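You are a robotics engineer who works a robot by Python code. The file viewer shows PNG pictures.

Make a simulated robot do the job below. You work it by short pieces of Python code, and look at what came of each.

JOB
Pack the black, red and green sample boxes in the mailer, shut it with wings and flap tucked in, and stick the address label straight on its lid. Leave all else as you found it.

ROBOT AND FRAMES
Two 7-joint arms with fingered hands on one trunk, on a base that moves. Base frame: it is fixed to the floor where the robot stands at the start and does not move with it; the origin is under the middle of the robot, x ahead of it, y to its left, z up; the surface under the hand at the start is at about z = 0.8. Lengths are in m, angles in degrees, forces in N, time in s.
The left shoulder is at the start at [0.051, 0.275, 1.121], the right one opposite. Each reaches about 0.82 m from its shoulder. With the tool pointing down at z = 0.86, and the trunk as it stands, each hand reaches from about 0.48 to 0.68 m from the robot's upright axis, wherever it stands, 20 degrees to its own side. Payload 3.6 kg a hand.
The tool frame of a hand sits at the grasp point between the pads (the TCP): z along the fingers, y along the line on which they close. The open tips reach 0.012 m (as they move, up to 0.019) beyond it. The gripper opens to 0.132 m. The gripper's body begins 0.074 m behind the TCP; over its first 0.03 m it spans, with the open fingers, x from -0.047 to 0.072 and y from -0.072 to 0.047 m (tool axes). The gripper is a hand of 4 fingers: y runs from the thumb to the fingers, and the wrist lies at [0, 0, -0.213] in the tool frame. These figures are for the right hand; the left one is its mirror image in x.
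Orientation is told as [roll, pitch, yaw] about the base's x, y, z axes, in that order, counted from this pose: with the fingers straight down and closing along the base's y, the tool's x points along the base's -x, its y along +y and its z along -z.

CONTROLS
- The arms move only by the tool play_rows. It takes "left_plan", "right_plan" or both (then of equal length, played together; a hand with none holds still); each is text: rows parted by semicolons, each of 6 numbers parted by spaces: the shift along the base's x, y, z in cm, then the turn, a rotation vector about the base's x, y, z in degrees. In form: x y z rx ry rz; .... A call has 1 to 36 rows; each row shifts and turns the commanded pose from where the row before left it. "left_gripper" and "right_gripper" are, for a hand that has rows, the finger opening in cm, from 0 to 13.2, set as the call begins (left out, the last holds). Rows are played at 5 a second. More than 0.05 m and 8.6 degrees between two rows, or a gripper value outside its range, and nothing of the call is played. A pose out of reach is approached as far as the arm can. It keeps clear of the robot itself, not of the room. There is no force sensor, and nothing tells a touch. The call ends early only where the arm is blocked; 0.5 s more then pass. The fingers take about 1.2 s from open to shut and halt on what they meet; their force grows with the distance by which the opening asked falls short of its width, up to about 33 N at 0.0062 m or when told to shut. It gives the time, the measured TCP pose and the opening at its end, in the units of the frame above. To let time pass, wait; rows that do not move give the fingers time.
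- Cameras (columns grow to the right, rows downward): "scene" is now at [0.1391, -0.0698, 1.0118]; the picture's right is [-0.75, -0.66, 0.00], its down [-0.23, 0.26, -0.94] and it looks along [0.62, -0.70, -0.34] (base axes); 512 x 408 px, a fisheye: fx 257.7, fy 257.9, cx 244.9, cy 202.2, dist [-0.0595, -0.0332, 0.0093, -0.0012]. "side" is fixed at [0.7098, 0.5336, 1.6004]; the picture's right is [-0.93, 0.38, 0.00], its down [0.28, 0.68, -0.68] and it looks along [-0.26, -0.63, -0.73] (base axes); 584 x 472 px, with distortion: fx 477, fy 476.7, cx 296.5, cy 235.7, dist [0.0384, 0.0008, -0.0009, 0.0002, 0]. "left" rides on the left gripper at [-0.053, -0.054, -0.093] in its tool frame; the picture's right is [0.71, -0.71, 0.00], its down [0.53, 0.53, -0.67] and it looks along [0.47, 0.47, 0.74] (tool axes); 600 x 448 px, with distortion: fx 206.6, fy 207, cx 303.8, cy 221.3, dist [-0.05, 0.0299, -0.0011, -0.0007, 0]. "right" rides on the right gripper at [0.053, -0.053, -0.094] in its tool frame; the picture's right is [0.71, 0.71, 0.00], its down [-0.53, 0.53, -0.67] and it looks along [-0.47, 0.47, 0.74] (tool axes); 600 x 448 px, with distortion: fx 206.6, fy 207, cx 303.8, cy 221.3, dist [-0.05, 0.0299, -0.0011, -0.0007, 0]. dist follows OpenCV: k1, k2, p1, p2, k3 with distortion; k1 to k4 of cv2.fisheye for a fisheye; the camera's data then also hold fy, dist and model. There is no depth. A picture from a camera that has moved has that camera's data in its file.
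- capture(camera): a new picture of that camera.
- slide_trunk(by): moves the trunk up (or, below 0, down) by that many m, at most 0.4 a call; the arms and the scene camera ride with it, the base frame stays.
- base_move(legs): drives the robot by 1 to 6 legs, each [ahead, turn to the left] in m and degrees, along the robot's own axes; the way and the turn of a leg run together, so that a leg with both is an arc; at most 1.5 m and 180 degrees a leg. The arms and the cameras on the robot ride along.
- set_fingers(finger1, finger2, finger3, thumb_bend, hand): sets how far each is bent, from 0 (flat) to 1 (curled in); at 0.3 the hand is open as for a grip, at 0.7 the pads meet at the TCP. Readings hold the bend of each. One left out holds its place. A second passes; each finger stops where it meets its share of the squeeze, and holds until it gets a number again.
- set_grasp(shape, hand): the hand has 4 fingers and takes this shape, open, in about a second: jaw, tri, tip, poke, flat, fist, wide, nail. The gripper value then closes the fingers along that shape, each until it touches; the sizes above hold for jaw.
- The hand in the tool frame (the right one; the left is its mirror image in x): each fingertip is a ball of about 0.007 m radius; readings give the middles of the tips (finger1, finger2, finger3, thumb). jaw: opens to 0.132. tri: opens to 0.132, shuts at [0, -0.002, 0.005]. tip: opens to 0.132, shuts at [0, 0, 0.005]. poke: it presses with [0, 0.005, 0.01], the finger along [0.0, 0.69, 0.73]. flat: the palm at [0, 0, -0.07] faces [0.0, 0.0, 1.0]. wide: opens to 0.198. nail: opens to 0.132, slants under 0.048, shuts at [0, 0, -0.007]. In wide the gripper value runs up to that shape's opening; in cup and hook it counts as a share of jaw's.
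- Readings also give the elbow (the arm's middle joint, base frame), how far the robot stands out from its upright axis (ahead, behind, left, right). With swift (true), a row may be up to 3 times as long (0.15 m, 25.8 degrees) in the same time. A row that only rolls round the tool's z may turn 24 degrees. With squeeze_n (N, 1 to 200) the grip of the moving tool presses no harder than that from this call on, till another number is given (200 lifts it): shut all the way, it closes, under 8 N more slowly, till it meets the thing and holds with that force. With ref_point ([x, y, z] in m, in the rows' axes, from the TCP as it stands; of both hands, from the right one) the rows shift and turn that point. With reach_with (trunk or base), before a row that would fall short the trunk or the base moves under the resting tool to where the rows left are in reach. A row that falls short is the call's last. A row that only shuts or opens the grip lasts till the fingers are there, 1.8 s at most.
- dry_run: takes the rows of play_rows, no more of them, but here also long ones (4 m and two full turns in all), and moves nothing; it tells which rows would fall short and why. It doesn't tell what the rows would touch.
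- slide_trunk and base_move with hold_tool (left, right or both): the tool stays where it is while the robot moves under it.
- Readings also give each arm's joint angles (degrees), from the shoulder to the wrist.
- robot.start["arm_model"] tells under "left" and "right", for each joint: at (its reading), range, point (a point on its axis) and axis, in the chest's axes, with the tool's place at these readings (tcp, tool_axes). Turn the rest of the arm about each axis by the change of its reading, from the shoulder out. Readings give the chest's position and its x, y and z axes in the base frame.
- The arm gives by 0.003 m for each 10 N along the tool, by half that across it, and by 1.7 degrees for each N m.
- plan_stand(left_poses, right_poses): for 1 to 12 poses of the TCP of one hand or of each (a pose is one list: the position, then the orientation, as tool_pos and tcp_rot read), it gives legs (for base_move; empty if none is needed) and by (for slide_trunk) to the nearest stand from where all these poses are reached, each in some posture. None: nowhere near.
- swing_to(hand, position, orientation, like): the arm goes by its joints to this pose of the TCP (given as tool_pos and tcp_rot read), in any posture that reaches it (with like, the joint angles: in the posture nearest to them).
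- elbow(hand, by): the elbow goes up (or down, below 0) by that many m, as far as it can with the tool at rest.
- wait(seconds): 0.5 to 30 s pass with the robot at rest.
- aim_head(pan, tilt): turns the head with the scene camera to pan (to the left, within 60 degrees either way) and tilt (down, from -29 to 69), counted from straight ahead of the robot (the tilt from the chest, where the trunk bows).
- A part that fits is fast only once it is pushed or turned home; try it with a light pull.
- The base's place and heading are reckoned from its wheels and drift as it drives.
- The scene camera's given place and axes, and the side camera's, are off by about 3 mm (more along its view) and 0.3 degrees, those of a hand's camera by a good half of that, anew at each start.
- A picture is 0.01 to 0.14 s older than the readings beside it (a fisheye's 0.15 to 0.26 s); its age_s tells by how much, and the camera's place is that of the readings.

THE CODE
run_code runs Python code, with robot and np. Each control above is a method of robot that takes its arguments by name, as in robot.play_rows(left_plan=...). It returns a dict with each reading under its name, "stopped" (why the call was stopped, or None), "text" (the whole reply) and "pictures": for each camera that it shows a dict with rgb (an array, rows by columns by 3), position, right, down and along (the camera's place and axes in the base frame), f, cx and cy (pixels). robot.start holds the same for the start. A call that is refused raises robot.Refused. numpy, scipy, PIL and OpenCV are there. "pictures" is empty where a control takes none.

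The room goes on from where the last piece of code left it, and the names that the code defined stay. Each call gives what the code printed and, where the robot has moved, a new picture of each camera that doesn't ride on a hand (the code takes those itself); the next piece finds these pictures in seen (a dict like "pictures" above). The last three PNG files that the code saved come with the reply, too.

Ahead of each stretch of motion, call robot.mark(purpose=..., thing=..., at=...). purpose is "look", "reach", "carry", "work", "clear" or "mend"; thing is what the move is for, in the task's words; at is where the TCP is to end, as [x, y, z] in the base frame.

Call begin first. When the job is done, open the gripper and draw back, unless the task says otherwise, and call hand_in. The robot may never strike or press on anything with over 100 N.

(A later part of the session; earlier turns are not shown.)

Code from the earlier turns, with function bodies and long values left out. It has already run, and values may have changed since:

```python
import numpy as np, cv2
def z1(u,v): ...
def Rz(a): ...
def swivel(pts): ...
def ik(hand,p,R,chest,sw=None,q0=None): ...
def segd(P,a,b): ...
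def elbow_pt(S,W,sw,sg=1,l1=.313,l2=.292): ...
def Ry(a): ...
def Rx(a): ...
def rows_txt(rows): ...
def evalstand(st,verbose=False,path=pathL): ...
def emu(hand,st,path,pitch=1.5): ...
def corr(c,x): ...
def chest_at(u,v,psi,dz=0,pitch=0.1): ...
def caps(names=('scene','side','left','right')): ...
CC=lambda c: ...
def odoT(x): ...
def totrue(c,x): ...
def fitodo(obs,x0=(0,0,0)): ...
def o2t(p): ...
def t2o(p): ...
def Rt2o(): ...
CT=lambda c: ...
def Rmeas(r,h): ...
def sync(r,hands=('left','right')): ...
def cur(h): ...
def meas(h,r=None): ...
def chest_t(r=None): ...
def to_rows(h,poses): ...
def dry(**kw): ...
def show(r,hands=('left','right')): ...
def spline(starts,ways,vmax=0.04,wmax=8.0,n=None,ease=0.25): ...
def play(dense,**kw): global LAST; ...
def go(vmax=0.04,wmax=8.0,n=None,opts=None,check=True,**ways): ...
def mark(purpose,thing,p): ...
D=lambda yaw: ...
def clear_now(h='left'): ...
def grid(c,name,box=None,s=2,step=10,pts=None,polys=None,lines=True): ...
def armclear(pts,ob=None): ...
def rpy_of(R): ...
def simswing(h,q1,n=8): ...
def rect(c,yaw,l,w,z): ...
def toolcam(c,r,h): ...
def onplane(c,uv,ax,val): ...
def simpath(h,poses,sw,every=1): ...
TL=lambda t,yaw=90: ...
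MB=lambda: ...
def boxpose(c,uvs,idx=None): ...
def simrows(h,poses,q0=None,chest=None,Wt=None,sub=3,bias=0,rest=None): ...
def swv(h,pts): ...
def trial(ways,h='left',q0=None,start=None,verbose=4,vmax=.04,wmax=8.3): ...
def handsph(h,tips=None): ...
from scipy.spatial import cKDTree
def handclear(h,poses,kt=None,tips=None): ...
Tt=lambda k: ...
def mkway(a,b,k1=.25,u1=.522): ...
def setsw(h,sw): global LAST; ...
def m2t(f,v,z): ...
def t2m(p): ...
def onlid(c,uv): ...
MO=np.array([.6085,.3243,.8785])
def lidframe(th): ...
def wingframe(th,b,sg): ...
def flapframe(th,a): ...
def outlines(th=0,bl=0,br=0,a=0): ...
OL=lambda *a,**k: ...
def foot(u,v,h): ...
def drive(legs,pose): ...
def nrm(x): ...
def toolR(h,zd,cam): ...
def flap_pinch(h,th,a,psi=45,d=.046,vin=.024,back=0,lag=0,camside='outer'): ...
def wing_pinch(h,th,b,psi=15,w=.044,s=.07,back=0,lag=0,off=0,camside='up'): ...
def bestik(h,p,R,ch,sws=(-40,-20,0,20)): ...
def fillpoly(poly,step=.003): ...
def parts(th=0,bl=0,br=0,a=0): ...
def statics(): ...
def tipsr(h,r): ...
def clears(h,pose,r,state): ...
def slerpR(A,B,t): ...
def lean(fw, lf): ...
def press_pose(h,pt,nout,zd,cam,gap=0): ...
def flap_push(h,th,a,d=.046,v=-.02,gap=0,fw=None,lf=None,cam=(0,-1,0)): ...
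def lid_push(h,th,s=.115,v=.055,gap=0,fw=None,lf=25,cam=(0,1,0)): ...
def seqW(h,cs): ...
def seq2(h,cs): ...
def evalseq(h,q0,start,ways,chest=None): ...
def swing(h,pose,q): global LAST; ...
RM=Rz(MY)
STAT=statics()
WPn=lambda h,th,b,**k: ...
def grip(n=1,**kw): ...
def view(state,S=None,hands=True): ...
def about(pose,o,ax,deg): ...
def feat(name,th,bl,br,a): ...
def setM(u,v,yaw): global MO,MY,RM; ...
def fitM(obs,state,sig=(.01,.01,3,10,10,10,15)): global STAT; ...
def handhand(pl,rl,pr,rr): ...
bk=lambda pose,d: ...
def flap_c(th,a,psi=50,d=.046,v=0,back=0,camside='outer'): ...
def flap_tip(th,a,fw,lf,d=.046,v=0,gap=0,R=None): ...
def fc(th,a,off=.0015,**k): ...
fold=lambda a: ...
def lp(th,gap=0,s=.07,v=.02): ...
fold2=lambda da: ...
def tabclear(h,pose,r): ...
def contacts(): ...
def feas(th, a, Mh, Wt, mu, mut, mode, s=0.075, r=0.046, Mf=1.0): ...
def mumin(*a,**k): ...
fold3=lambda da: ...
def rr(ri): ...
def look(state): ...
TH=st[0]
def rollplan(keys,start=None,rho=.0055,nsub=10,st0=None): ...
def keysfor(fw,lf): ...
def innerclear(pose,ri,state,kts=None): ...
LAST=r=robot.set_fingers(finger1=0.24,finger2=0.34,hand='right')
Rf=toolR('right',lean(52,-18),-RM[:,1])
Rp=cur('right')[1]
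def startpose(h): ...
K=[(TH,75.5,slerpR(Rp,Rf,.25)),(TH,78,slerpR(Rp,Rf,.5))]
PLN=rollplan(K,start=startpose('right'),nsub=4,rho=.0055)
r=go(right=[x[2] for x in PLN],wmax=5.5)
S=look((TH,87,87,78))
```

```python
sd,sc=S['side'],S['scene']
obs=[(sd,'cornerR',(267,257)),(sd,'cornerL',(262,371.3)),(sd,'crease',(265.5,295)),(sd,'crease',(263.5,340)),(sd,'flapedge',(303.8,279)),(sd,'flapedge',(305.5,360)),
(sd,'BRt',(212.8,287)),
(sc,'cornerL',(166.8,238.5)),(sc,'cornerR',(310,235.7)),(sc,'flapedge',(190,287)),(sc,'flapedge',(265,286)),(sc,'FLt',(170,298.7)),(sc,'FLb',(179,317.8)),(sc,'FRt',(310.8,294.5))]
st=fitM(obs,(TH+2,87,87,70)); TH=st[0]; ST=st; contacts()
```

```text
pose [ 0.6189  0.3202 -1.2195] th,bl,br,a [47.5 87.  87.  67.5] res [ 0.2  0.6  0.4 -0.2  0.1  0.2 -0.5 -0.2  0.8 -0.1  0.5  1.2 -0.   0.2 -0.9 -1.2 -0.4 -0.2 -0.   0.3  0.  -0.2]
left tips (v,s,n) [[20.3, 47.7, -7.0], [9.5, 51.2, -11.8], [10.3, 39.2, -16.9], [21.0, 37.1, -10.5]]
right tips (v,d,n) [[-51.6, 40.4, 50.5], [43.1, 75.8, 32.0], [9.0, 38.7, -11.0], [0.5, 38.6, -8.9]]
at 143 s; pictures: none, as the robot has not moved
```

```python
pL,RL=meas('left'); TL=np.array(LAST['left_fingertips']); c1=pL+RL@TL[0]
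s_,n_,v_=lidframe(TH)
def thumb(r): return np.array([0,-r,np.interp(r,[.008,.024,.054,.0657,.073,.079,.105],[.0058,.0052,.008,.0064,.005,.0028,-.019])])
for r_ in (.01,.02,.03,.04,.05,.06,.067,.073):
    X=pL+RL@thumb(r_); print(r_,'v,s,n',(((X-MO)@np.c_[v_,s_,n_])*1000).round(1),'f,v,z',(t2m(X)*1000).round(1))
for ang in (4,6,8,10):
    Pn=about((pL,RL),c1,v_,ang)
    for r_ in (.062,.067,.073):
        print(ang,r_,(t2m(Pn[0]+Pn[1]@thumb(r_))*1000).round(1),end=' | ')
    print(clears('left',Pn,np.array([.0078,.0095,.0086,.067]),ST))
trial([about(cur('left'),c1,v_,8)],h='left',verbose=1)
```

```text
0.01 v,s,n [ 21.5  35.8 -11.2] f,v,z [18.9 21.5 32.4]
0.02 v,s,n [ 27.9  28.1 -11.1] f,v,z [13.2 27.9 27.2]
0.03 v,s,n [ 33.9  20.1 -10.4] f,v,z [ 7.8 33.9 21.2]
0.04 v,s,n [39.6 11.9 -9.3] f,v,z [ 2.5 39.6 14.9]
0.05 v,s,n [45.3  3.7 -8.2] f,v,z [-2.8 45.3  8.6]
0.06 v,s,n [51.7 -3.9 -8.2] f,v,z [-8.4 51.7  3.3]
0.067 v,s,n [56.6 -9.1 -8.7] f,v,z [-12.6  56.6   0.3]
0.073 v,s,n [ 60.9 -13.3  -9.4] f,v,z [-16.2  60.9  -2.1]
4 0.062 [-7.1 53.1 -0.2] | 4 0.067 [-9.9 56.6 -2.6] | 4 0.073 [-13.3  60.9  -5.3] | {'lid': -2, 'wl': 36, 'wr': 106, 'flap': 54, 'walls': 42, 'card': 263, 'table': 68}
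6 0.062 [-5.7 53.1 -1.5] | 6 0.067 [-8.4 56.6 -4. ] | 6 0.073 [-11.8  60.9  -6.8] | {'lid': -2, 'wl': 35, 'wr': 106, 'flap': 55, 'walls': 41, 'card': 263, 'table': 67}
8 0.062 [-4.3 53.1 -2.8] | 8 0.067 [-7.  56.6 -5.3] | 8 0.073 [-10.2  60.9  -8.2] | {'lid': -2, 'wl': 35, 'wr': 106, 'flap': 56, 'walls': 40, 'card': 263, 'table': 66}
10 0.062 [-2.9 53.1 -4. ] | 10 0.067 [-5.5 56.6 -6.6] | 10 0.073 [-8.6 60.9 -9.6] | {'lid': -2, 'wl': 34, 'wr': 106, 'flap': 57, 'walls': 40, 'card': 263, 'table': 64}
rows 3 min clear 0.350 at 1, max err 0.003, joint margin 13 end [  67.    5.  -92.   15.  138.  -72. -117.] 11
    [0.597 0.339 0.921] [  60.   12.  -66.   33.  105.  -69. -107.] -16 c0.352
    [0.598 0.339 0.92 ] [  63.    5.  -64.   16.  108.  -75. -115.] -17 c0.350
    [0.598 0.339 0.92 ] [  67.    5.  -92.   15.  138.  -72. -117.] 11 c0.351
at 143 s; pictures: none, as the robot has not moved
```

```python
def tiltL(P,av,au): return about(about(P,c1,v_,av),c1,-RM[:,0],au)
for av,au in ((2,7),(3,7),(3,9)):
    Pn=tiltL((pL,RL),av,au); print(av,au,[(t2m(Pn[0]+Pn[1]@thumb(r_))*1000).round(1) for r_ in (.063,.066)],[(((Pn[0]+Pn[1]@t-MO)@n_)*1000).round(1) for t in TL[:3]])
    trial([tiltL(cur('left'),av,au)],h='left',verbose=0)
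mark('work','mailer',cur('left')[0])
LAST=r=robot.set_fingers(thumb_bend=0.345,hand='left'); print(r['left_bend'])
if r['left_bend'][3]>.37:
    LAST=r=robot.wait(seconds=float(np.clip((r['left_bend'][3]-.345)/.15,.5,2))); print(r['left_bend'])
pL,RL=meas('left'); print([(t2m(pL+RL@t)*1000).round(1) for t in np.array(r['left_fingertips'])])
S=look(ST)
```

```text
2 7 [array([-8.9, 49. , -3.2]), array([-10.6,  50.9,  -4.8])] [np.float64(-7.0), np.float64(-12.8), np.float64(-17.5)]
rows 3 min clear 0.359 at 0, max err 0.000, joint margin 31 end [  57.   13.  -62.   33.  109.  -68. -114.] -19
3 7 [array([-8.3, 49. , -3.9]), array([-10. ,  50.8,  -5.5])] [np.float64(-7.0), np.float64(-12.9), np.float64(-17.3)]
rows 3 min clear 0.358 at 0, max err 0.000, joint margin 27 end [  58.   12.  -62.   29.  109.  -70. -115.] -20
3 9 [array([-8.3, 47.5, -4.8]), array([-10. ,  49.3,  -6.6])] [np.float64(-7.0), np.float64(-13.1), np.float64(-17.6)]
rows 3 min clear 0.360 at 0, max err 0.000, joint margin 26 end [  57.   11.  -61.   28.  110.  -70. -118.] -21
[0.69, 0.68, 0.69, 0.62]
[0.69, 0.68, 0.69, 0.35]
[array([31.3, 21.1, 38.6]), array([30.6, 10.4, 44.5]), array([18.3, 11.1, 40.1]), array([-13. ,  59.7,   0.5])]
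at 146 s; pictures: scene, side, c.png, b.png, a.png
```

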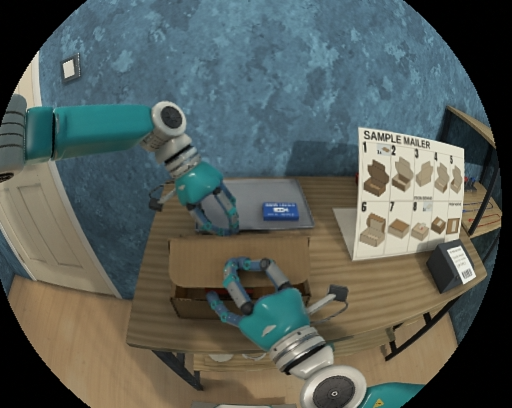

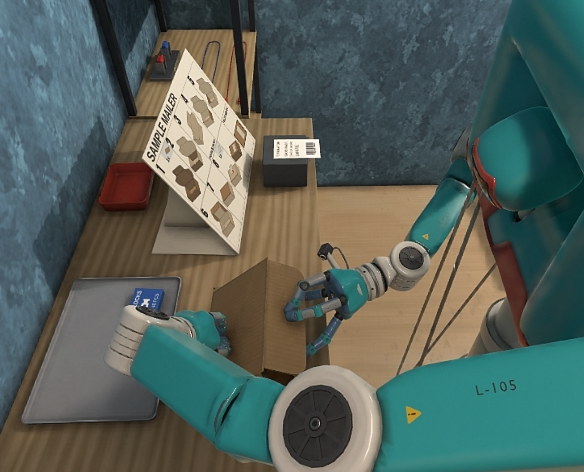

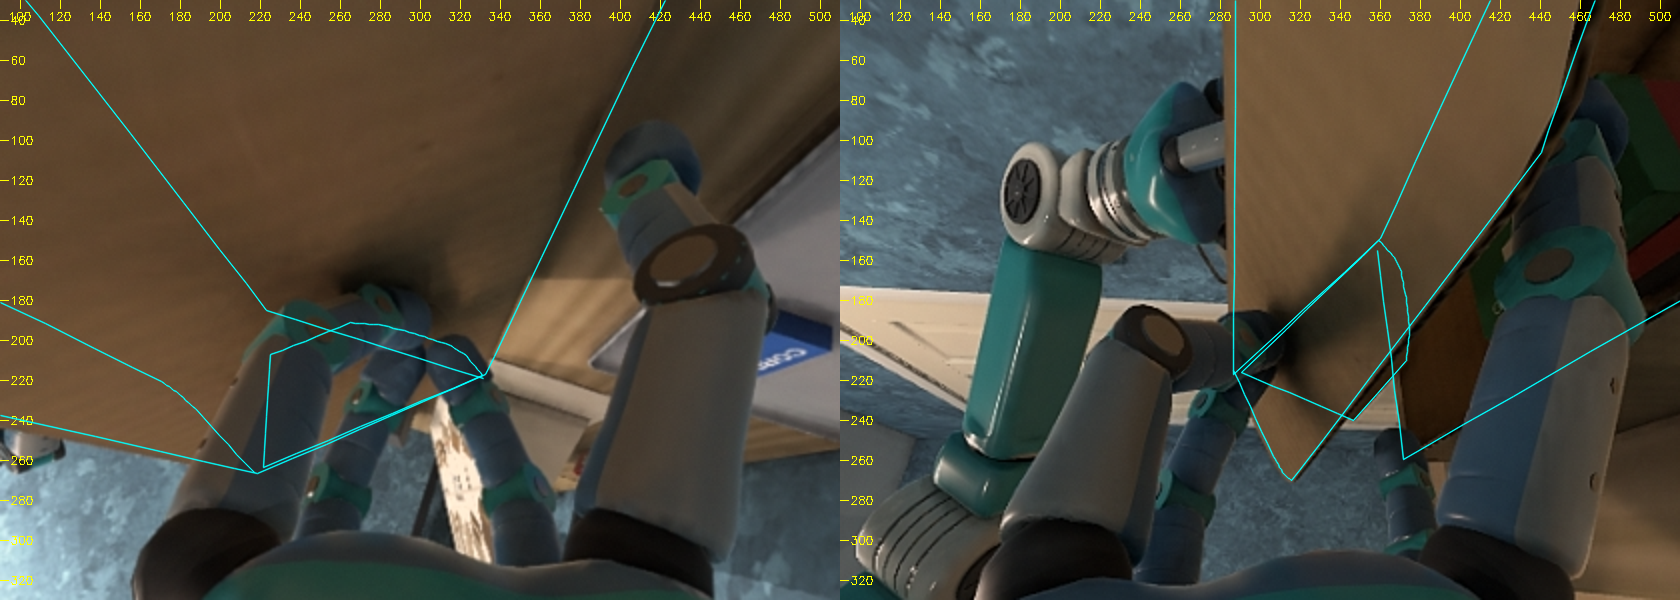

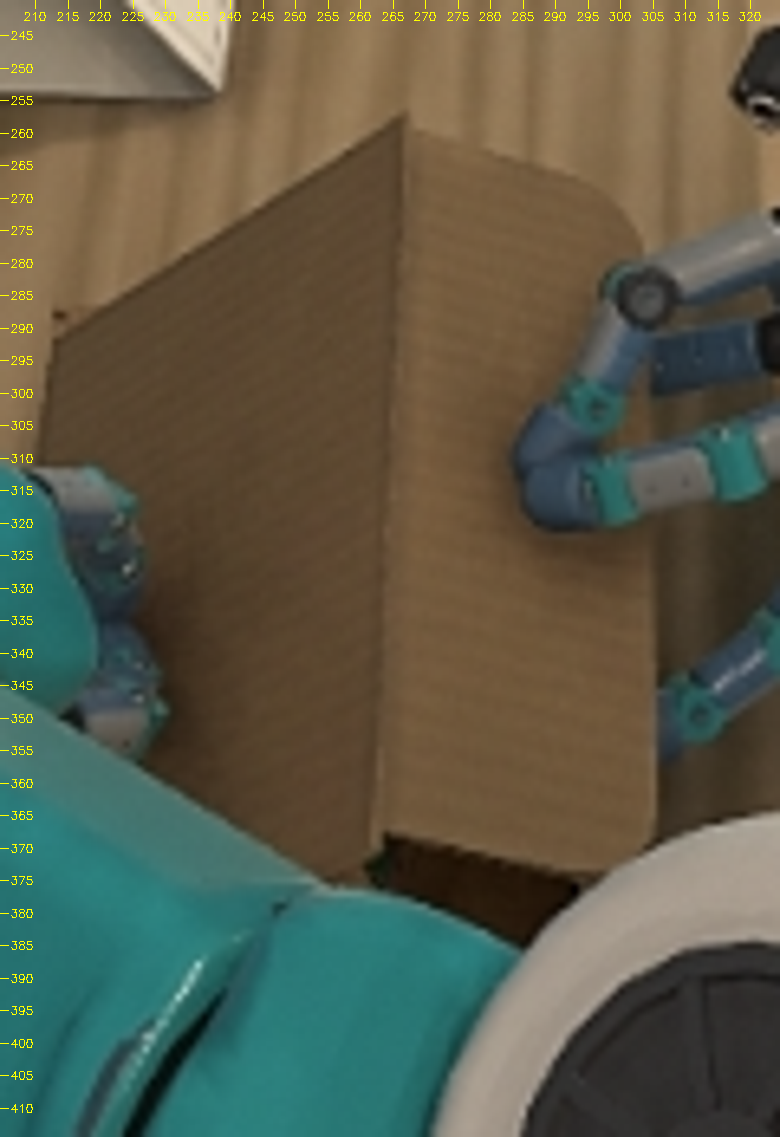

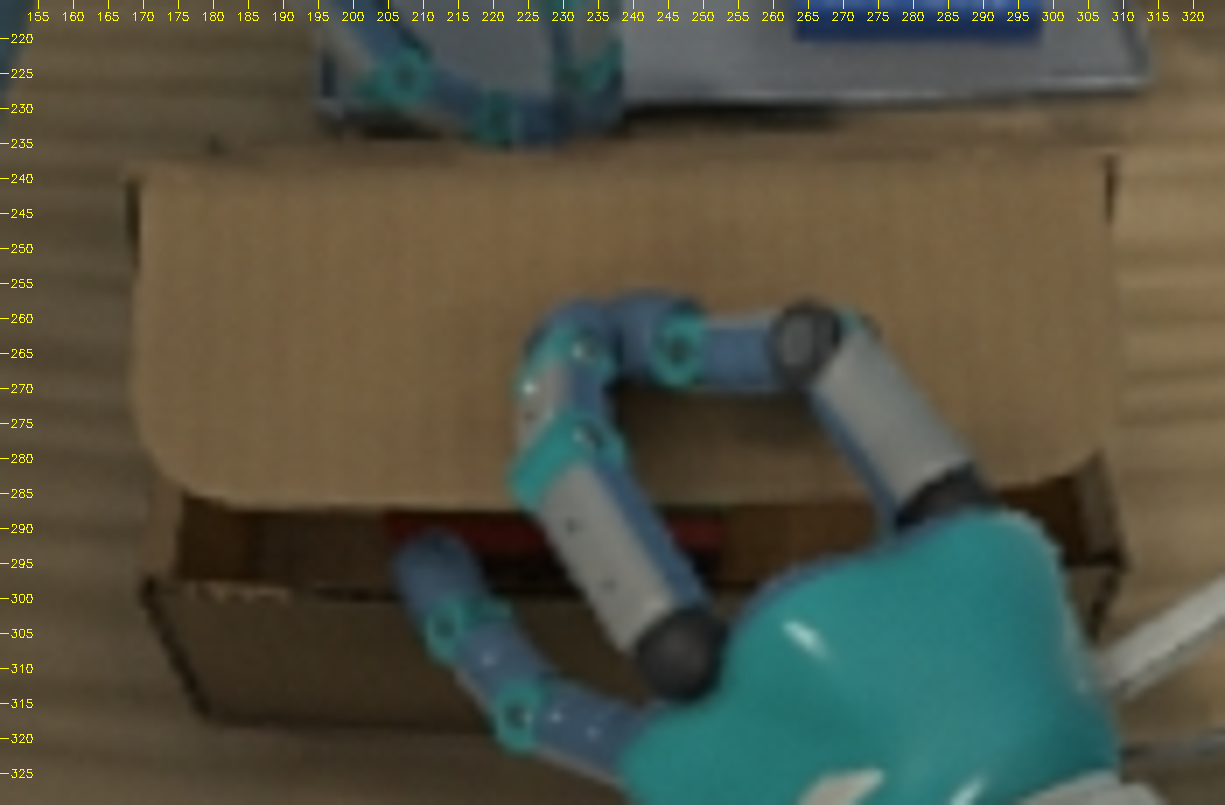

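```python
TL=np.array(LAST['left_fingertips']); pL,RL=meas('left'); c1=pL+RL@TL[0]
def leftblock(P): p,R=tiltL(P,3,8); return p+.0022*s_,R
Pn=leftblock((pL,RL)); print([(t2m(Pn[0]+Pn[1]@t)*1000).round(1) for t in TL],[(((Pn[0]+Pn[1]@t-MO)@n_)*1000).round(1) for t in TL[:3]])
Rc=cur('right')[1]
for fw,lf in ((52,-18),(45,-18),(45,-8)):
    Rf=toolR('right',lean(fw,lf),-RM[:,1])
    K=[(TH,76,slerpR(Rc,Rf,.5)),(TH,86,Rf),(TH+1,100,Rf),(56,107,Rf),(62,109,Rf),(67,107,Rf)]
    PLN=rollplan(K,start=cur('right'),nsub=3,rho=.0065); print(fw,lf)
    for x in PLN[::1]: print('  th %.1f a %.1f'%x[:2],x[2][0].round(4),(x[3]*1000).round(),innerclear(x[2],(.079,.066),(x[0],87,87,x[1])),[min(min(innerclear(x[2],(q,q),(x[0],87,87,x[1]))[k]) for k in('f1','f2')) for q in (.05,.03,.012)])
    trial([x[2] for x in PLN],h='right',verbose=0)
```

```text
[array([32.9, 21.1, 40.1]), array([31.9, 11.3, 47.4]), array([19.8, 11.4, 42.3]), array([-9.3, 53.7, -5.3])] [np.float64(-7.3), np.float64(-13.3), np.float64(-17.8)]
52 -18
  th 47.5 a 70.4 [0.4751 0.3239 0.9598] [-0. 38.] {'f1': [8, 26], 'f2': [20, 30], 'out': [18, 95], 'body': [34, 89]} [7, -1, -9]
  th 47.5 a 73.2 [0.476  0.3242 0.9595] [-0. 36.] {'f1': [6, 21], 'f2': [16, 33], 'out': [19, 95], 'body': [41, 96]} [3, -7, -9]
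  th 47.5 a 76.0 [0.477  0.3245 0.9592] [ 0. 35.] {'f1': [6, 19], 'f2': [12, 36], 'out': [19, 96], 'body': [48, 103]} [1, -7, -8]
  th 47.5 a 79.3 [0.4785 0.3248 0.9583] [ 1. 34.] {'f1': [7, 19], 'f2': [9, 38], 'out': [19, 95], 'body': [55, 109]} [-3, -8, -8]
  th 47.5 a 82.7 [0.4801 0.3251 0.9575] [ 2. 33.] {'f1': [8, 21], 'f2': [7, 41], 'out': [18, 95], 'body': [62, 115]} [-5, -7, -8]
  th 47.5 a 86.0 [0.4813 0.3255 0.9572] [ 4. 31.] {'f1': [10, 26], 'f2': [7, 44], 'out': [17, 95], 'body': [69, 120]} [-4, -7, -6]
  th 47.8 a 90.7 [0.4825 0.3254 0.9547] [ 6. 30.] {'f1': [11, 23], 'f2': [9, 41], 'out': [16, 92], 'body': [70, 117]} [-6, -7, -5]
  th 48.1 a 95.3 [0.4839 0.3254 0.9524] [ 6. 29.] {'f1': [13, 20], 'f2': [12, 38], 'out': [15, 90], 'body': [71, 115]} [-7, -6, -4]
  th 48.5 a 100.0 [0.4853 0.3254 0.9502] [ 7. 29.] {'f1': [14, 18], 'f2': [15, 36], 'out': [14, 88], 'body': [71, 112]} [-5, -4, -3]
  th 51.0 a 102.3 [0.4833 0.3254 0.9442] [ 7. 28.] {'f1': [15, 14], 'f2': [18, 31], 'out': [13, 82], 'body': [70, 108]} [-1, -2, -2]
  th 53.5 a 104.7 [0.4816 0.3255 0.9382] [ 7. 28.] {'f1': [17, 11], 'f2': [21, 27], 'out': [12, 76], 'body': [69, 104]} [2, 1, -1]
  th 56.0 a 107.0 [0.4801 0.3255 0.9323] [ 8. 27.] {'f1': [20, 10], 'f2': [25, 24], 'out': [10, 70], 'body': [67, 99]} [5, 3, 1]
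  th 58.0 a 107.7 [0.4786 0.3255 0.9277] [ 8. 27.] {'f1': [21, 10], 'f2': [27, 23], 'out': [9, 65], 'body': [66, 96]} [7, 4, 1]
  th 60.0 a 108.3 [0.4772 0.3256 0.9232] [ 8. 26.] {'f1': [23, 12], 'f2': [29, 21], 'out': [9, 61], 'body': [64, 92]} [5, 5, 2]
  th 62.0 a 109.0 [0.476  0.3256 0.9186] [ 8. 26.] {'f1': [25, 13], 'f2': [31, 21], 'out': [8, 56], 'body': [63, 89]} [3, 7, 3]
  th 63.7 a 108.3 [0.4746 0.3256 0.9148] [ 8. 26.] {'f1': [26, 14], 'f2': [31, 21], 'out': [7, 52], 'body': [63, 87]} [2, 7, 3]
  th 65.3 a 107.7 [0.4732 0.3256 0.911 ] [ 8. 26.] {'f1': [26, 16], 'f2': [32, 22], 'out': [7, 48], 'body': [62, 84]} [3, 5, 3]
  th 67.0 a 107.0 [0.472  0.3257 0.9072] [ 8. 26.] {'f1': [27, 17], 'f2': [33, 24], 'out': [7, 44], 'body': [62, 82]} [4, 2, 3]
rows 9 min clear 0.345 at 0, max err 0.000, joint margin 24 end [ -1.   1. -52.  96. -34. -52. -82.] -90
45 -18
  th 47.5 a 70.4 [0.4752 0.3239 0.9599] [-0. 37.] {'f1': [8, 26], 'f2': [19, 31], 'out': [18, 95], 'body': [34, 90]} [7, -2, -9]
  th 47.5 a 73.2 [0.4761 0.3242 0.9598] [-0. 36.] {'f1': [6, 21], 'f2': [15, 35], 'out': [18, 96], 'body': [41, 99]} [2, -7, -8]
  th 47.5 a 76.0 [0.4772 0.3244 0.9597] [ 0. 35.] {'f1': [5, 19], 'f2': [11, 39], 'out': [19, 96], 'body': [49, 107]} [-1, -9, -7]
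  th 47.5 a 79.3 [0.4788 0.3247 0.9589] [ 1. 34.] {'f1': [6, 20], 'f2': [9, 43], 'out': [18, 96], 'body': [56, 112]} [-4, -8, -8]
  th 47.5 a 82.7 [0.4805 0.325  0.9583] [ 2. 32.] {'f1': [8, 24], 'f2': [8, 47], 'out': [16, 96], 'body': [62, 118]} [-7, -5, -7]
  th 47.5 a 86.0 [0.4818 0.3253 0.9584] [ 4. 31.] {'f1': [11, 31], 'f2': [11, 51], 'out': [15, 96], 'body': [68, 124]} [-6, -7, -5]
  th 47.8 a 90.7 [0.4829 0.3253 0.9559] [ 6. 29.] {'f1': [13, 28], 'f2': [14, 48], 'out': [14, 93], 'body': [68, 121]} [-7, -6, -4]
  th 48.1 a 95.3 [0.4842 0.3253 0.9536] [ 7. 29.] {'f1': [14, 26], 'f2': [17, 46], 'out': [13, 91], 'body': [68, 119]} [-4, -4, -3]
  th 48.5 a 100.0 [0.4856 0.3252 0.9515] [ 7. 28.] {'f1': [16, 23], 'f2': [20, 43], 'out': [12, 89], 'body': [67, 116]} [-1, -1, -2]
  th 51.0 a 102.3 [0.4835 0.3253 0.9455] [ 7. 27.] {'f1': [18, 20], 'f2': [24, 39], 'out': [10, 83], 'body': [65, 111]} [2, 1, 0]
  th 53.5 a 104.7 [0.4818 0.3253 0.9396] [ 7. 27.] {'f1': [20, 17], 'f2': [27, 35], 'out': [9, 77], 'body': [63, 106]} [6, 3, 1]
  th 56.0 a 107.0 [0.4802 0.3253 0.9336] [ 8. 26.] {'f1': [23, 15], 'f2': [31, 32], 'out': [7, 71], 'body': [61, 101]} [9, 6, 2]
  th 58.0 a 107.7 [0.4787 0.3254 0.9291] [ 8. 26.] {'f1': [25, 16], 'f2': [33, 30], 'out': [6, 66], 'body': [60, 98]} [11, 7, 3]
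  th 60.0 a 108.3 [0.4773 0.3254 0.9245] [ 8. 26.] {'f1': [27, 16], 'f2': [35, 29], 'out': [6, 62], 'body': [58, 94]} [9, 8, 3]
  th 62.0 a 109.0 [0.476  0.3254 0.9199] [ 8. 25.] {'f1': [29, 18], 'f2': [36, 28], 'out': [5, 57], 'body': [57, 90]} [7, 9, 4]
  th 63.7 a 108.3 [0.4746 0.3255 0.9162] [ 8. 25.] {'f1': [29, 19], 'f2': [37, 28], 'out': [4, 53], 'body': [57, 88]} [6, 10, 4]
  th 65.3 a 107.7 [0.4732 0.3255 0.9124] [ 8. 25.] {'f1': [30, 21], 'f2': [38, 28], 'out': [4, 49], 'body': [56, 85]} [6, 8, 4]
  th 67.0 a 107.0 [0.472  0.3255 0.9085] [ 8. 25.] {'f1': [31, 22], 'f2': [38, 29], 'out': [4, 45], 'body': [56, 82]} [7, 5, 5]
rows 9 min clear 0.345 at 0, max err 0.000, joint margin 25 end [  3.   3. -52.  99. -22. -59. -86.] -84
45 -8
  th 47.5 a 70.4 [0.4752 0.3241 0.9599] [-0. 37.] {'f1': [8, 26], 'f2': [19, 30], 'out': [18, 96], 'body': [36, 91]} [7, -2, -9]
  th 47.5 a 73.2 [0.4762 0.3245 0.9597] [ 0. 36.] {'f1': [6, 21], 'f2': [15, 33], 'out': [19, 96], 'body': [45, 100]} [2, -7, -8]
  th 47.5 a 76.0 [0.4772 0.3249 0.9596] [ 1. 35.] {'f1': [6, 21], 'f2': [12, 37], 'out': [20, 97], 'body': [55, 109]} [-2, -8, -8]
  th 47.5 a 79.3 [0.4788 0.3253 0.9588] [ 2. 34.] {'f1': [7, 24], 'f2': [9, 39], 'out': [20, 97], 'body': [64, 116]} [-4, -9, -8]
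  th 47.5 a 82.7 [0.4799 0.3259 0.9587] [ 5. 32.] {'f1': [9, 30], 'f2': [7, 43], 'out': [19, 97], 'body': [73, 124]} [-4, -7, -6]
  th 47.5 a 86.0 [0.4812 0.3265 0.9588] [ 7. 30.] {'f1': [14, 38], 'f2': [8, 46], 'out': [19, 98], 'body': [81, 131]} [-6, -5, -3]
  th 47.8 a 90.7 [0.4823 0.3265 0.9563] [ 8. 29.] {'f1': [15, 36], 'f2': [10, 43], 'out': [17, 95], 'body': [81, 128]} [-3, -3, -2]
  th 48.1 a 95.3 [0.4836 0.3264 0.954 ] [ 9. 28.] {'f1': [16, 33], 'f2': [13, 41], 'out': [16, 93], 'body': [80, 125]} [0, 0, -1]
  th 48.5 a 100.0 [0.485  0.3264 0.9519] [ 9. 28.] {'f1': [19, 31], 'f2': [16, 38], 'out': [15, 91], 'body': [77, 123]} [4, 2, 0]
  th 51.0 a 102.3 [0.483  0.3264 0.946 ] [ 9. 27.] {'f1': [22, 27], 'f2': [19, 34], 'out': [13, 85], 'body': [75, 119]} [7, 4, 1]
  th 53.5 a 104.7 [0.4812 0.3265 0.94  ] [ 9. 27.] {'f1': [25, 25], 'f2': [23, 30], 'out': [12, 79], 'body': [73, 114]} [10, 6, 2]
  th 56.0 a 107.0 [0.4797 0.3265 0.9341] [ 9. 26.] {'f1': [28, 23], 'f2': [26, 27], 'out': [10, 73], 'body': [71, 110]} [14, 8, 3]
  th 58.0 a 107.7 [0.4781 0.3265 0.9295] [ 9. 26.] {'f1': [30, 22], 'f2': [28, 25], 'out': [9, 68], 'body': [69, 107]} [15, 10, 4]
  th 60.0 a 108.3 [0.4768 0.3266 0.925 ] [ 9. 26.] {'f1': [32, 22], 'f2': [30, 24], 'out': [8, 64], 'body': [68, 104]} [14, 11, 5]
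  th 62.0 a 109.0 [0.4755 0.3266 0.9204] [ 9. 25.] {'f1': [34, 23], 'f2': [32, 23], 'out': [7, 59], 'body': [67, 102]} [12, 12, 5]
  th 63.7 a 108.3 [0.4741 0.3266 0.9166] [ 9. 25.] {'f1': [34, 25], 'f2': [33, 23], 'out': [7, 55], 'body': [67, 100]} [11, 12, 5]
  th 65.3 a 107.7 [0.4727 0.3267 0.9128] [ 9. 25.] {'f1': [35, 26], 'f2': [33, 24], 'out': [7, 51], 'body': [67, 98]} [11, 11, 6]
  th 67.0 a 107.0 [0.4715 0.3267 0.909 ] [ 9. 25.] {'f1': [36, 27], 'f2': [34, 25], 'out': [6, 48], 'body': [66, 96]} [11, 8, 6]
rows 10 min clear 0.345 at 0, max err 0.000, joint margin 17 end [ -1.  -5. -49.  95. -32. -63. -88.] -95
at 146 s; pictures: none, as the robot has not moved
```

```python
Rf=toolR('right',lean(47,-12),-RM[:,1])
K=[(TH,76,slerpR(Rc,Rf,.5)),(TH,86,Rf)]
PLN=rollplan(K,start=cur('right'),nsub=3,rho=.0065)
Lb=leftblock(cur('left')); Lb=(Lb[0]-RM[:,0]*.0007,Lb[1])
dl=spline({'left':cur('left')},{'left':[Lb]},.01,3,n=4)['left']
dr=spline({'right':cur('right')},{'right':[x[2] for x in PLN]},.02,5)['right']
dr=[cur('right')]*3+dr; dl=dl+[dl[-1]]*(len(dr)-len(dl))
print(dry(left=dl,right=dr),len(dr))
mark('work','flap',dr[-1][0])
r=play({'left':dl,'right':dr}); show(r); print(np.array(r['right_fingertips']),np.array(r['left_fingertips']))
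S=look((TH,87,87,86))
```

```text
every row is in reach 15
t 149.1 stopped None base [0.2103, 0.2754, -25.1] chest [0.2087, 0.2751, 1.3523]
left uvz [0.5944 0.3398 0.9234] err [-0.7 -0.3  0.8] z-axis [-0.3  -0.62 -0.73] y-axis [-0.54 -0.52  0.66] gap 0.0577 bend [0.69, 0.68, 0.69, 0.34] 
   q [56.4, 13.8, -61.3, 34.9, 108.7, -68.7, -113.3] elbow [0.4273 0.6031 1.1946]
right uvz [0.4798 0.3263 0.96  ] err [-1.5  0.3  1.7] z-axis [ 0.73  0.13 -0.67] y-axis [-0.54  0.71 -0.45] gap 0.0643 bend [0.23, 0.34, 0.7, 0.68] 
   q [1.7, -2.8, -50.0, 105.0, -27.5, -68.4, -91.8] elbow [0.1221 0.0954 1.0418]
[[ 0.0789 -0.0002  0.0028]
 [-0.0001  0.0667  0.0056]
 [-0.0075 -0.0001  0.0046]
 [ 0.0001 -0.0024  0.0007]] [[-0.0078 -0.0001  0.0052]
 [-0.0002  0.0095  0.0057]
 [ 0.0086 -0.0002  0.0058]
 [-0.0004 -0.073   0.0049]]
at 149 s; pictures: scene, side, c.png, b.png, a.png
```

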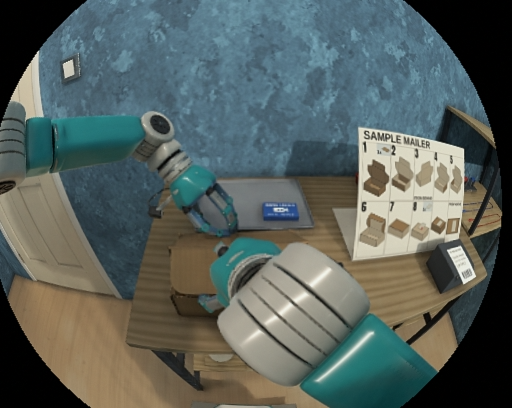

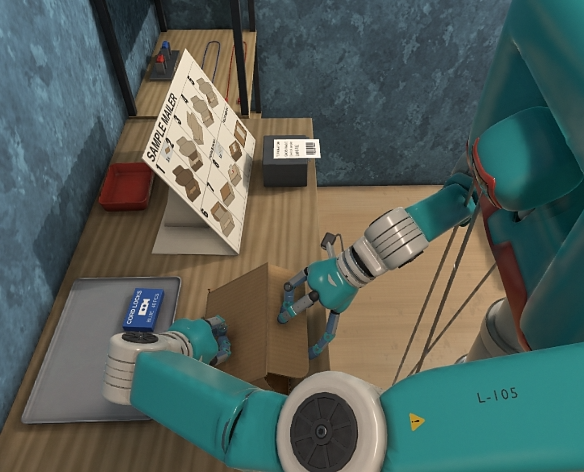

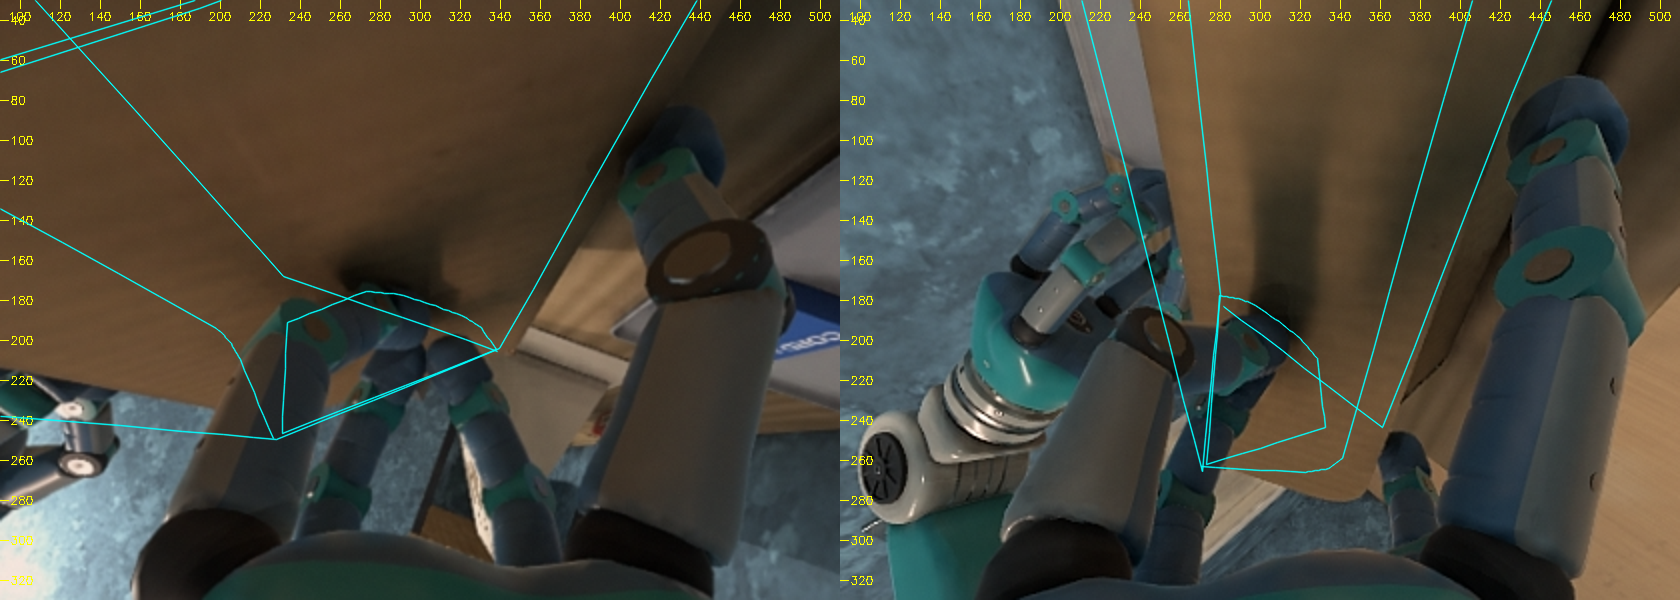

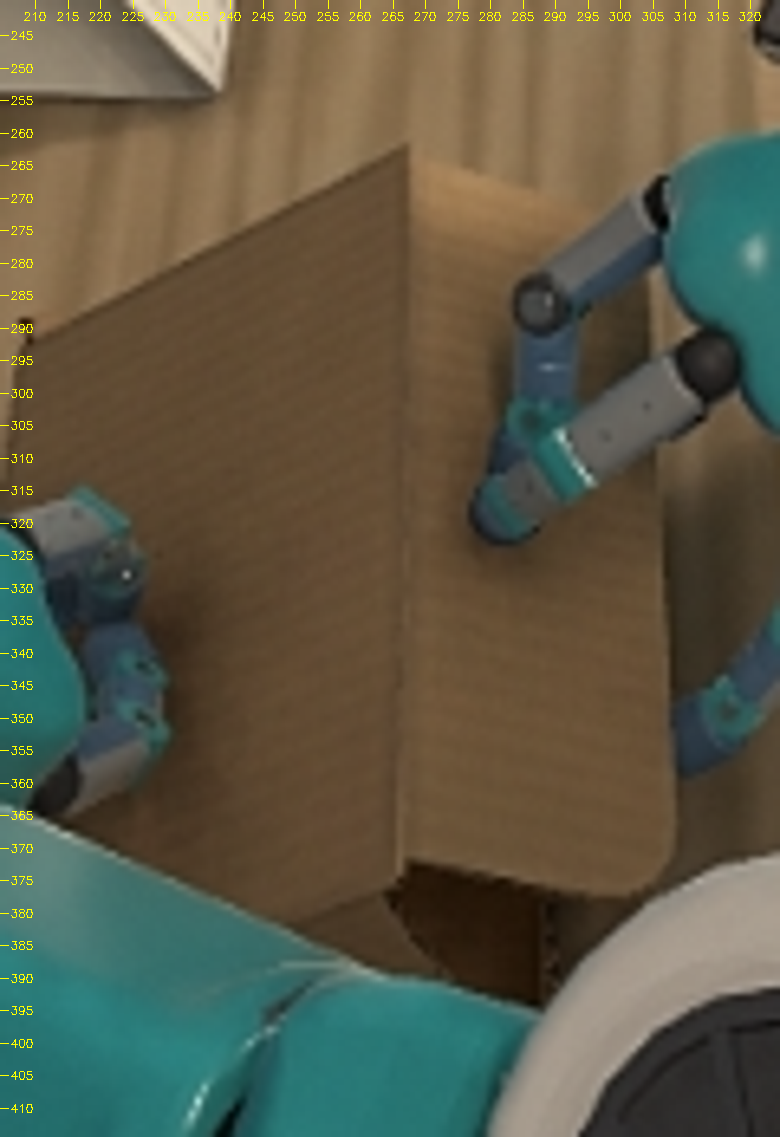

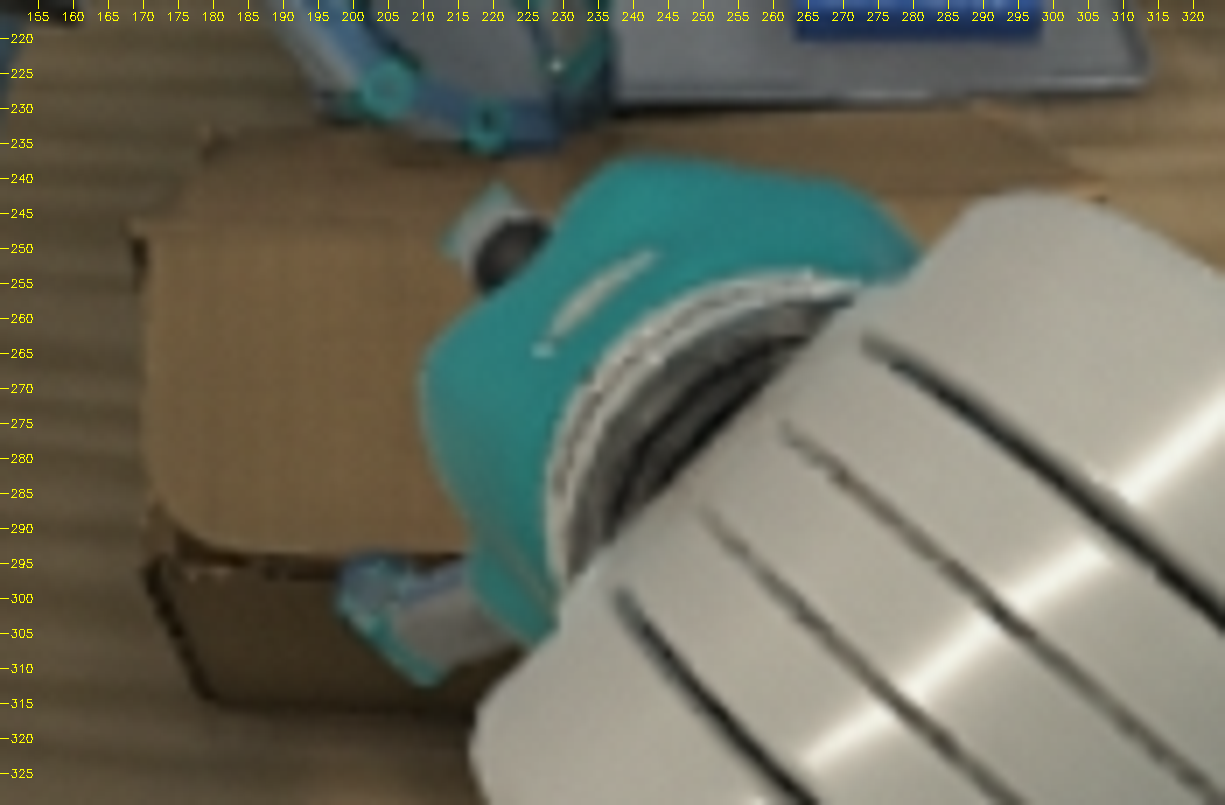

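```python
sd,sc=S['side'],S['scene']
obs=[(sd,'cornerR',(267.7,261.5)),(sd,'cornerL',(265.7,375.7)),(sd,'crease',(267.3,300)),(sd,'crease',(266.8,345)),(sd,'flapedge',(304.7,285)),(sd,'flapedge',(308.3,360)),
(sd,'BRt',(207.3,288.5)),(sd,'FLt-FRt',(290.5,385)),
(sc,'cornerL',(168,246.5)),(sc,'cornerR',(307.5,241.7)),(sc,'flapedge',(190,293.5)),(sc,'flapedge',(212,293.7)),(sc,'FLt',(170,295.7)),(sc,'FLb',(179,314.8))]
st=fitM(obs,(55,87,87,58)); TH=st[0]; ST=st; contacts()
pL,RL=meas('left'); print([(t2m(pL+RL@t)*1000).round(1) for t in np.array(LAST['left_fingertips'])])
pR,RR_=meas('right'); print([(t2m(pR+RR_@t)*1000).round(1) for t in np.array(LAST['right_fingertips'])])
grid(CT(S['right']),'c.png',None,2,step=20,polys=OL(*ST),lines=False)
grid(CT(S['left']),'a.png',None,2,step=20,polys=OL(*ST),lines=False)
```

```text
pose [ 0.6266  0.3232 -0.0375] th,bl,br,a [54.  87.  87.  59.6] res [ 0.1  1.2  0.4  0.1 -0.1 -0.2 -0.4 -0.1  0.7 -0.1  0.5  0.   1.2  0.6  0.2 -0.6 -0.9 -0.1  0.1  0.2  0.9]
left tips (v,s,n) [[18.0, 55.5, -8.7], [8.2, 59.3, -15.0], [8.0, 46.6, -18.1], [51.6, -8.6, 2.7]]
right tips (v,d,n) [[-51.5, 77.8, 20.5], [51.0, 73.2, 6.6], [8.7, 23.8, -10.0], [1.3, 28.4, -11.1]]
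[array([39.8, 18. , 39.7]), array([39.2,  8.2, 47. ]), array([27.1,  8. , 42.1]), array([-5.4, 51.6, -7.2])]
[array([177.6, -51.5,  33.3]), array([178.9,  51. ,  47.8]), array([140.2,   8.7,  82.9]), array([145. ,   1.3,  82. ])]
at 149 s; pictures: c.png, a.png
```

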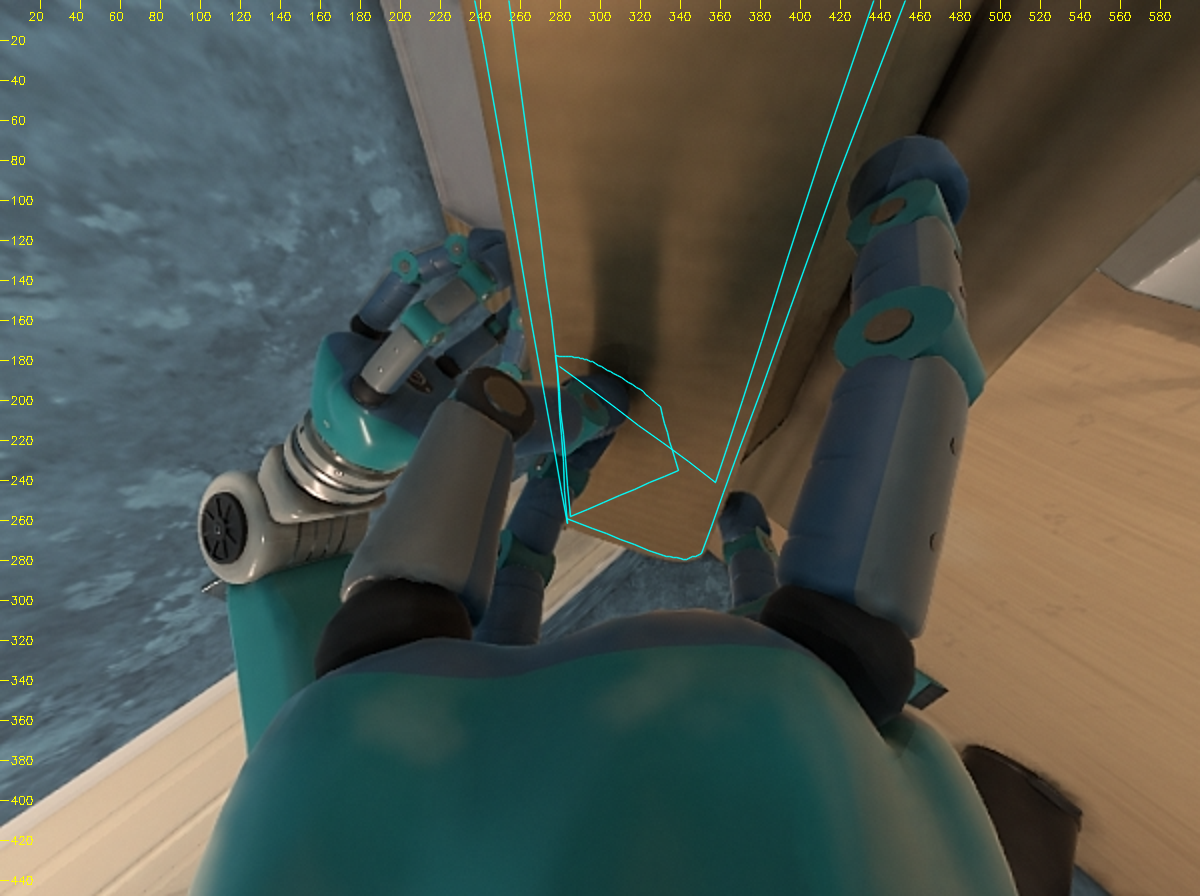

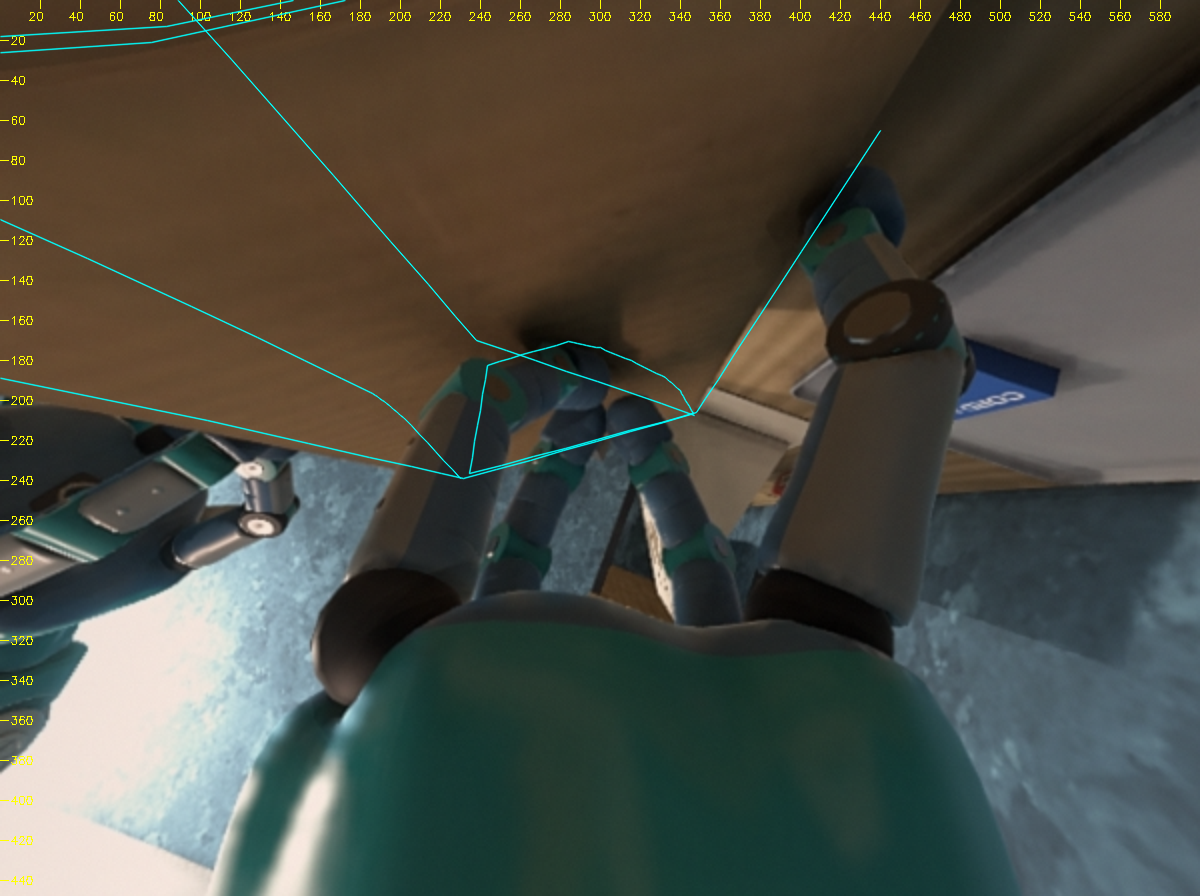

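```python
Rc=cur('right')[1]
for fw,lf in ((47,-12),(58,-12),(40,-12)):
    Rf=toolR('right',lean(fw,lf),-RM[:,1]); 
    K=[(TH,75,slerpR(Rc,Rf,.2)),(TH+.5,90,slerpR(Rc,Rf,.5)),(TH+1,100,slerpR(Rc,Rf,.8)),(57,108,Rf),(64,108,Rf)]
    PLN=rollplan(K,start=cur('right'),nsub=2,rho=.008); print(fw,lf)
    for x in PLN: print('  th %.1f a %.1f'%x[:2],x[2][0].round(4),(x[3]*1000).round(),*[{k:v for k,v in innerclear(x[2],(q,q),(x[0],87,87,x[1])).items() if k in ks} for q,ks in ((.085,('f1','f2')),(.1,('f1','f2','out')))])
```

```text
47 -12
  th 54.0 a 67.3 [0.4822 0.326  0.9563] [ 7. 23.] {'f1': [7, 41], 'f2': [12, 56]} {'f1': [18, 51], 'f2': [28, 69], 'out': [21, 94]}
  th 54.0 a 75.0 [0.4833 0.326  0.9545] [ 8. 21.] {'f1': [9, 38], 'f2': [16, 54]} {'f1': [21, 49], 'f2': [32, 68], 'out': [20, 93]}
  th 54.2 a 82.5 [0.4847 0.3259 0.9519] [ 8. 20.] {'f1': [11, 36], 'f2': [21, 52]} {'f1': [25, 47], 'f2': [37, 65], 'out': [19, 90]}
  th 54.5 a 90.0 [0.4862 0.3259 0.9495] [ 8. 19.] {'f1': [15, 33], 'f2': [27, 49]} {'f1': [29, 44], 'f2': [43, 63], 'out': [17, 88]}
  th 54.7 a 95.0 [0.4872 0.3259 0.948 ] [ 8. 18.] {'f1': [18, 31], 'f2': [31, 47]} {'f1': [32, 42], 'f2': [48, 61], 'out': [16, 86]}
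  th 55.0 a 100.0 [0.4882 0.3258 0.9466] [ 8. 17.] {'f1': [22, 29], 'f2': [36, 46]} {'f1': [36, 40], 'f2': [52, 60], 'out': [14, 85]}
  th 56.0 a 104.0 [0.4882 0.3258 0.9439] [ 8. 17.] {'f1': [26, 27], 'f2': [41, 44]} {'f1': [40, 39], 'f2': [57, 58], 'out': [12, 82]}
  th 57.0 a 108.0 [0.4881 0.3258 0.9413] [ 8. 16.] {'f1': [30, 26], 'f2': [45, 43]} {'f1': [45, 38], 'f2': [61, 57], 'out': [11, 80]}
  th 60.5 a 108.0 [0.4846 0.3258 0.9336] [ 8. 15.] {'f1': [34, 26], 'f2': [48, 42]} {'f1': [48, 39], 'f2': [65, 57], 'out': [10, 72]}
  th 64.0 a 108.0 [0.4814 0.3258 0.9257] [ 8. 15.] {'f1': [37, 27], 'f2': [51, 42]} {'f1': [51, 42], 'f2': [67, 58], 'out': [9, 64]}
58 -12
  th 54.0 a 67.3 [0.4821 0.326  0.9561] [ 7. 23.] {'f1': [7, 40], 'f2': [12, 55]} {'f1': [17, 50], 'f2': [27, 68], 'out': [21, 94]}
  th 54.0 a 75.0 [0.4831 0.3261 0.9541] [ 8. 22.] {'f1': [9, 36], 'f2': [14, 51]} {'f1': [20, 47], 'f2': [31, 64], 'out': [21, 92]}
  th 54.2 a 82.5 [0.4844 0.3261 0.9511] [ 8. 21.] {'f1': [10, 32], 'f2': [18, 47]} {'f1': [23, 43], 'f2': [34, 60], 'out': [20, 89]}
  th 54.5 a 90.0 [0.4859 0.3261 0.9484] [ 8. 20.] {'f1': [12, 27], 'f2': [22, 42]} {'f1': [26, 38], 'f2': [38, 55], 'out': [19, 87]}
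  th 54.7 a 95.0 [0.4868 0.3261 0.9464] [ 8. 19.] {'f1': [14, 24], 'f2': [25, 38]} {'f1': [29, 35], 'f2': [41, 51], 'out': [18, 85]}
  th 55.0 a 100.0 [0.4879 0.3261 0.9446] [ 8. 19.] {'f1': [16, 20], 'f2': [27, 34]} {'f1': [31, 31], 'f2': [43, 47], 'out': [17, 83]}
  th 56.0 a 104.0 [0.4879 0.3261 0.9416] [ 8. 18.] {'f1': [19, 18], 'f2': [31, 31]} {'f1': [34, 29], 'f2': [47, 45], 'out': [16, 80]}
  th 57.0 a 108.0 [0.488  0.3261 0.9387] [ 8. 18.] {'f1': [23, 15], 'f2': [34, 29]} {'f1': [37, 27], 'f2': [50, 42], 'out': [15, 77]}
  th 60.5 a 108.0 [0.4845 0.3261 0.931 ] [ 8. 17.] {'f1': [26, 16], 'f2': [37, 29]} {'f1': [40, 30], 'f2': [53, 44], 'out': [14, 69]}
  th 64.0 a 108.0 [0.4815 0.3261 0.9231] [ 8. 17.] {'f1': [29, 19], 'f2': [40, 31]} {'f1': [43, 33], 'f2': [56, 47], 'out': [13, 61]}
40 -12
  th 54.0 a 67.3 [0.4823 0.326  0.9564] [ 7. 23.] {'f1': [7, 41], 'f2': [12, 57]} {'f1': [18, 52], 'f2': [28, 70], 'out': [21, 94]}
  th 54.0 a 75.0 [0.4834 0.3259 0.9548] [ 8. 21.] {'f1': [9, 40], 'f2': [17, 56]} {'f1': [21, 51], 'f2': [33, 69], 'out': [20, 93]}
  th 54.2 a 82.5 [0.4849 0.3259 0.9524] [ 8. 20.] {'f1': [12, 38], 'f2': [23, 55]} {'f1': [26, 49], 'f2': [39, 68], 'out': [18, 90]}
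  th 54.5 a 90.0 [0.4865 0.3258 0.9503] [ 8. 18.] {'f1': [17, 36], 'f2': [30, 53]} {'f1': [31, 48], 'f2': [46, 67], 'out': [16, 88]}
  th 54.7 a 95.0 [0.4875 0.3257 0.949 ] [ 8. 17.] {'f1': [21, 35], 'f2': [36, 53]} {'f1': [35, 47], 'f2': [52, 67], 'out': [14, 87]}
  th 55.0 a 100.0 [0.4885 0.3257 0.9479] [ 8. 17.] {'f1': [26, 35], 'f2': [42, 53]} {'f1': [40, 46], 'f2': [58, 67], 'out': [12, 86]}
  th 56.0 a 104.0 [0.4884 0.3256 0.9454] [ 8. 16.] {'f1': [31, 34], 'f2': [47, 52]} {'f1': [45, 46], 'f2': [63, 67], 'out': [10, 84]}
  th 57.0 a 108.0 [0.4883 0.3256 0.9429] [ 8. 15.] {'f1': [36, 33], 'f2': [52, 52]} {'f1': [50, 45], 'f2': [68, 67], 'out': [9, 81]}
  th 60.5 a 108.0 [0.4847 0.3256 0.9352] [ 8. 15.] {'f1': [39, 32], 'f2': [54, 50]} {'f1': [53, 46], 'f2': [71, 66], 'out': [8, 73]}
  th 64.0 a 108.0 [0.4815 0.3256 0.9273] [ 8. 14.] {'f1': [42, 33], 'f2': [57, 49]} {'f1': [56, 47], 'f2': [73, 66], 'out': [7, 65]}
at 149 s; pictures: none, as the robot has not moved
```

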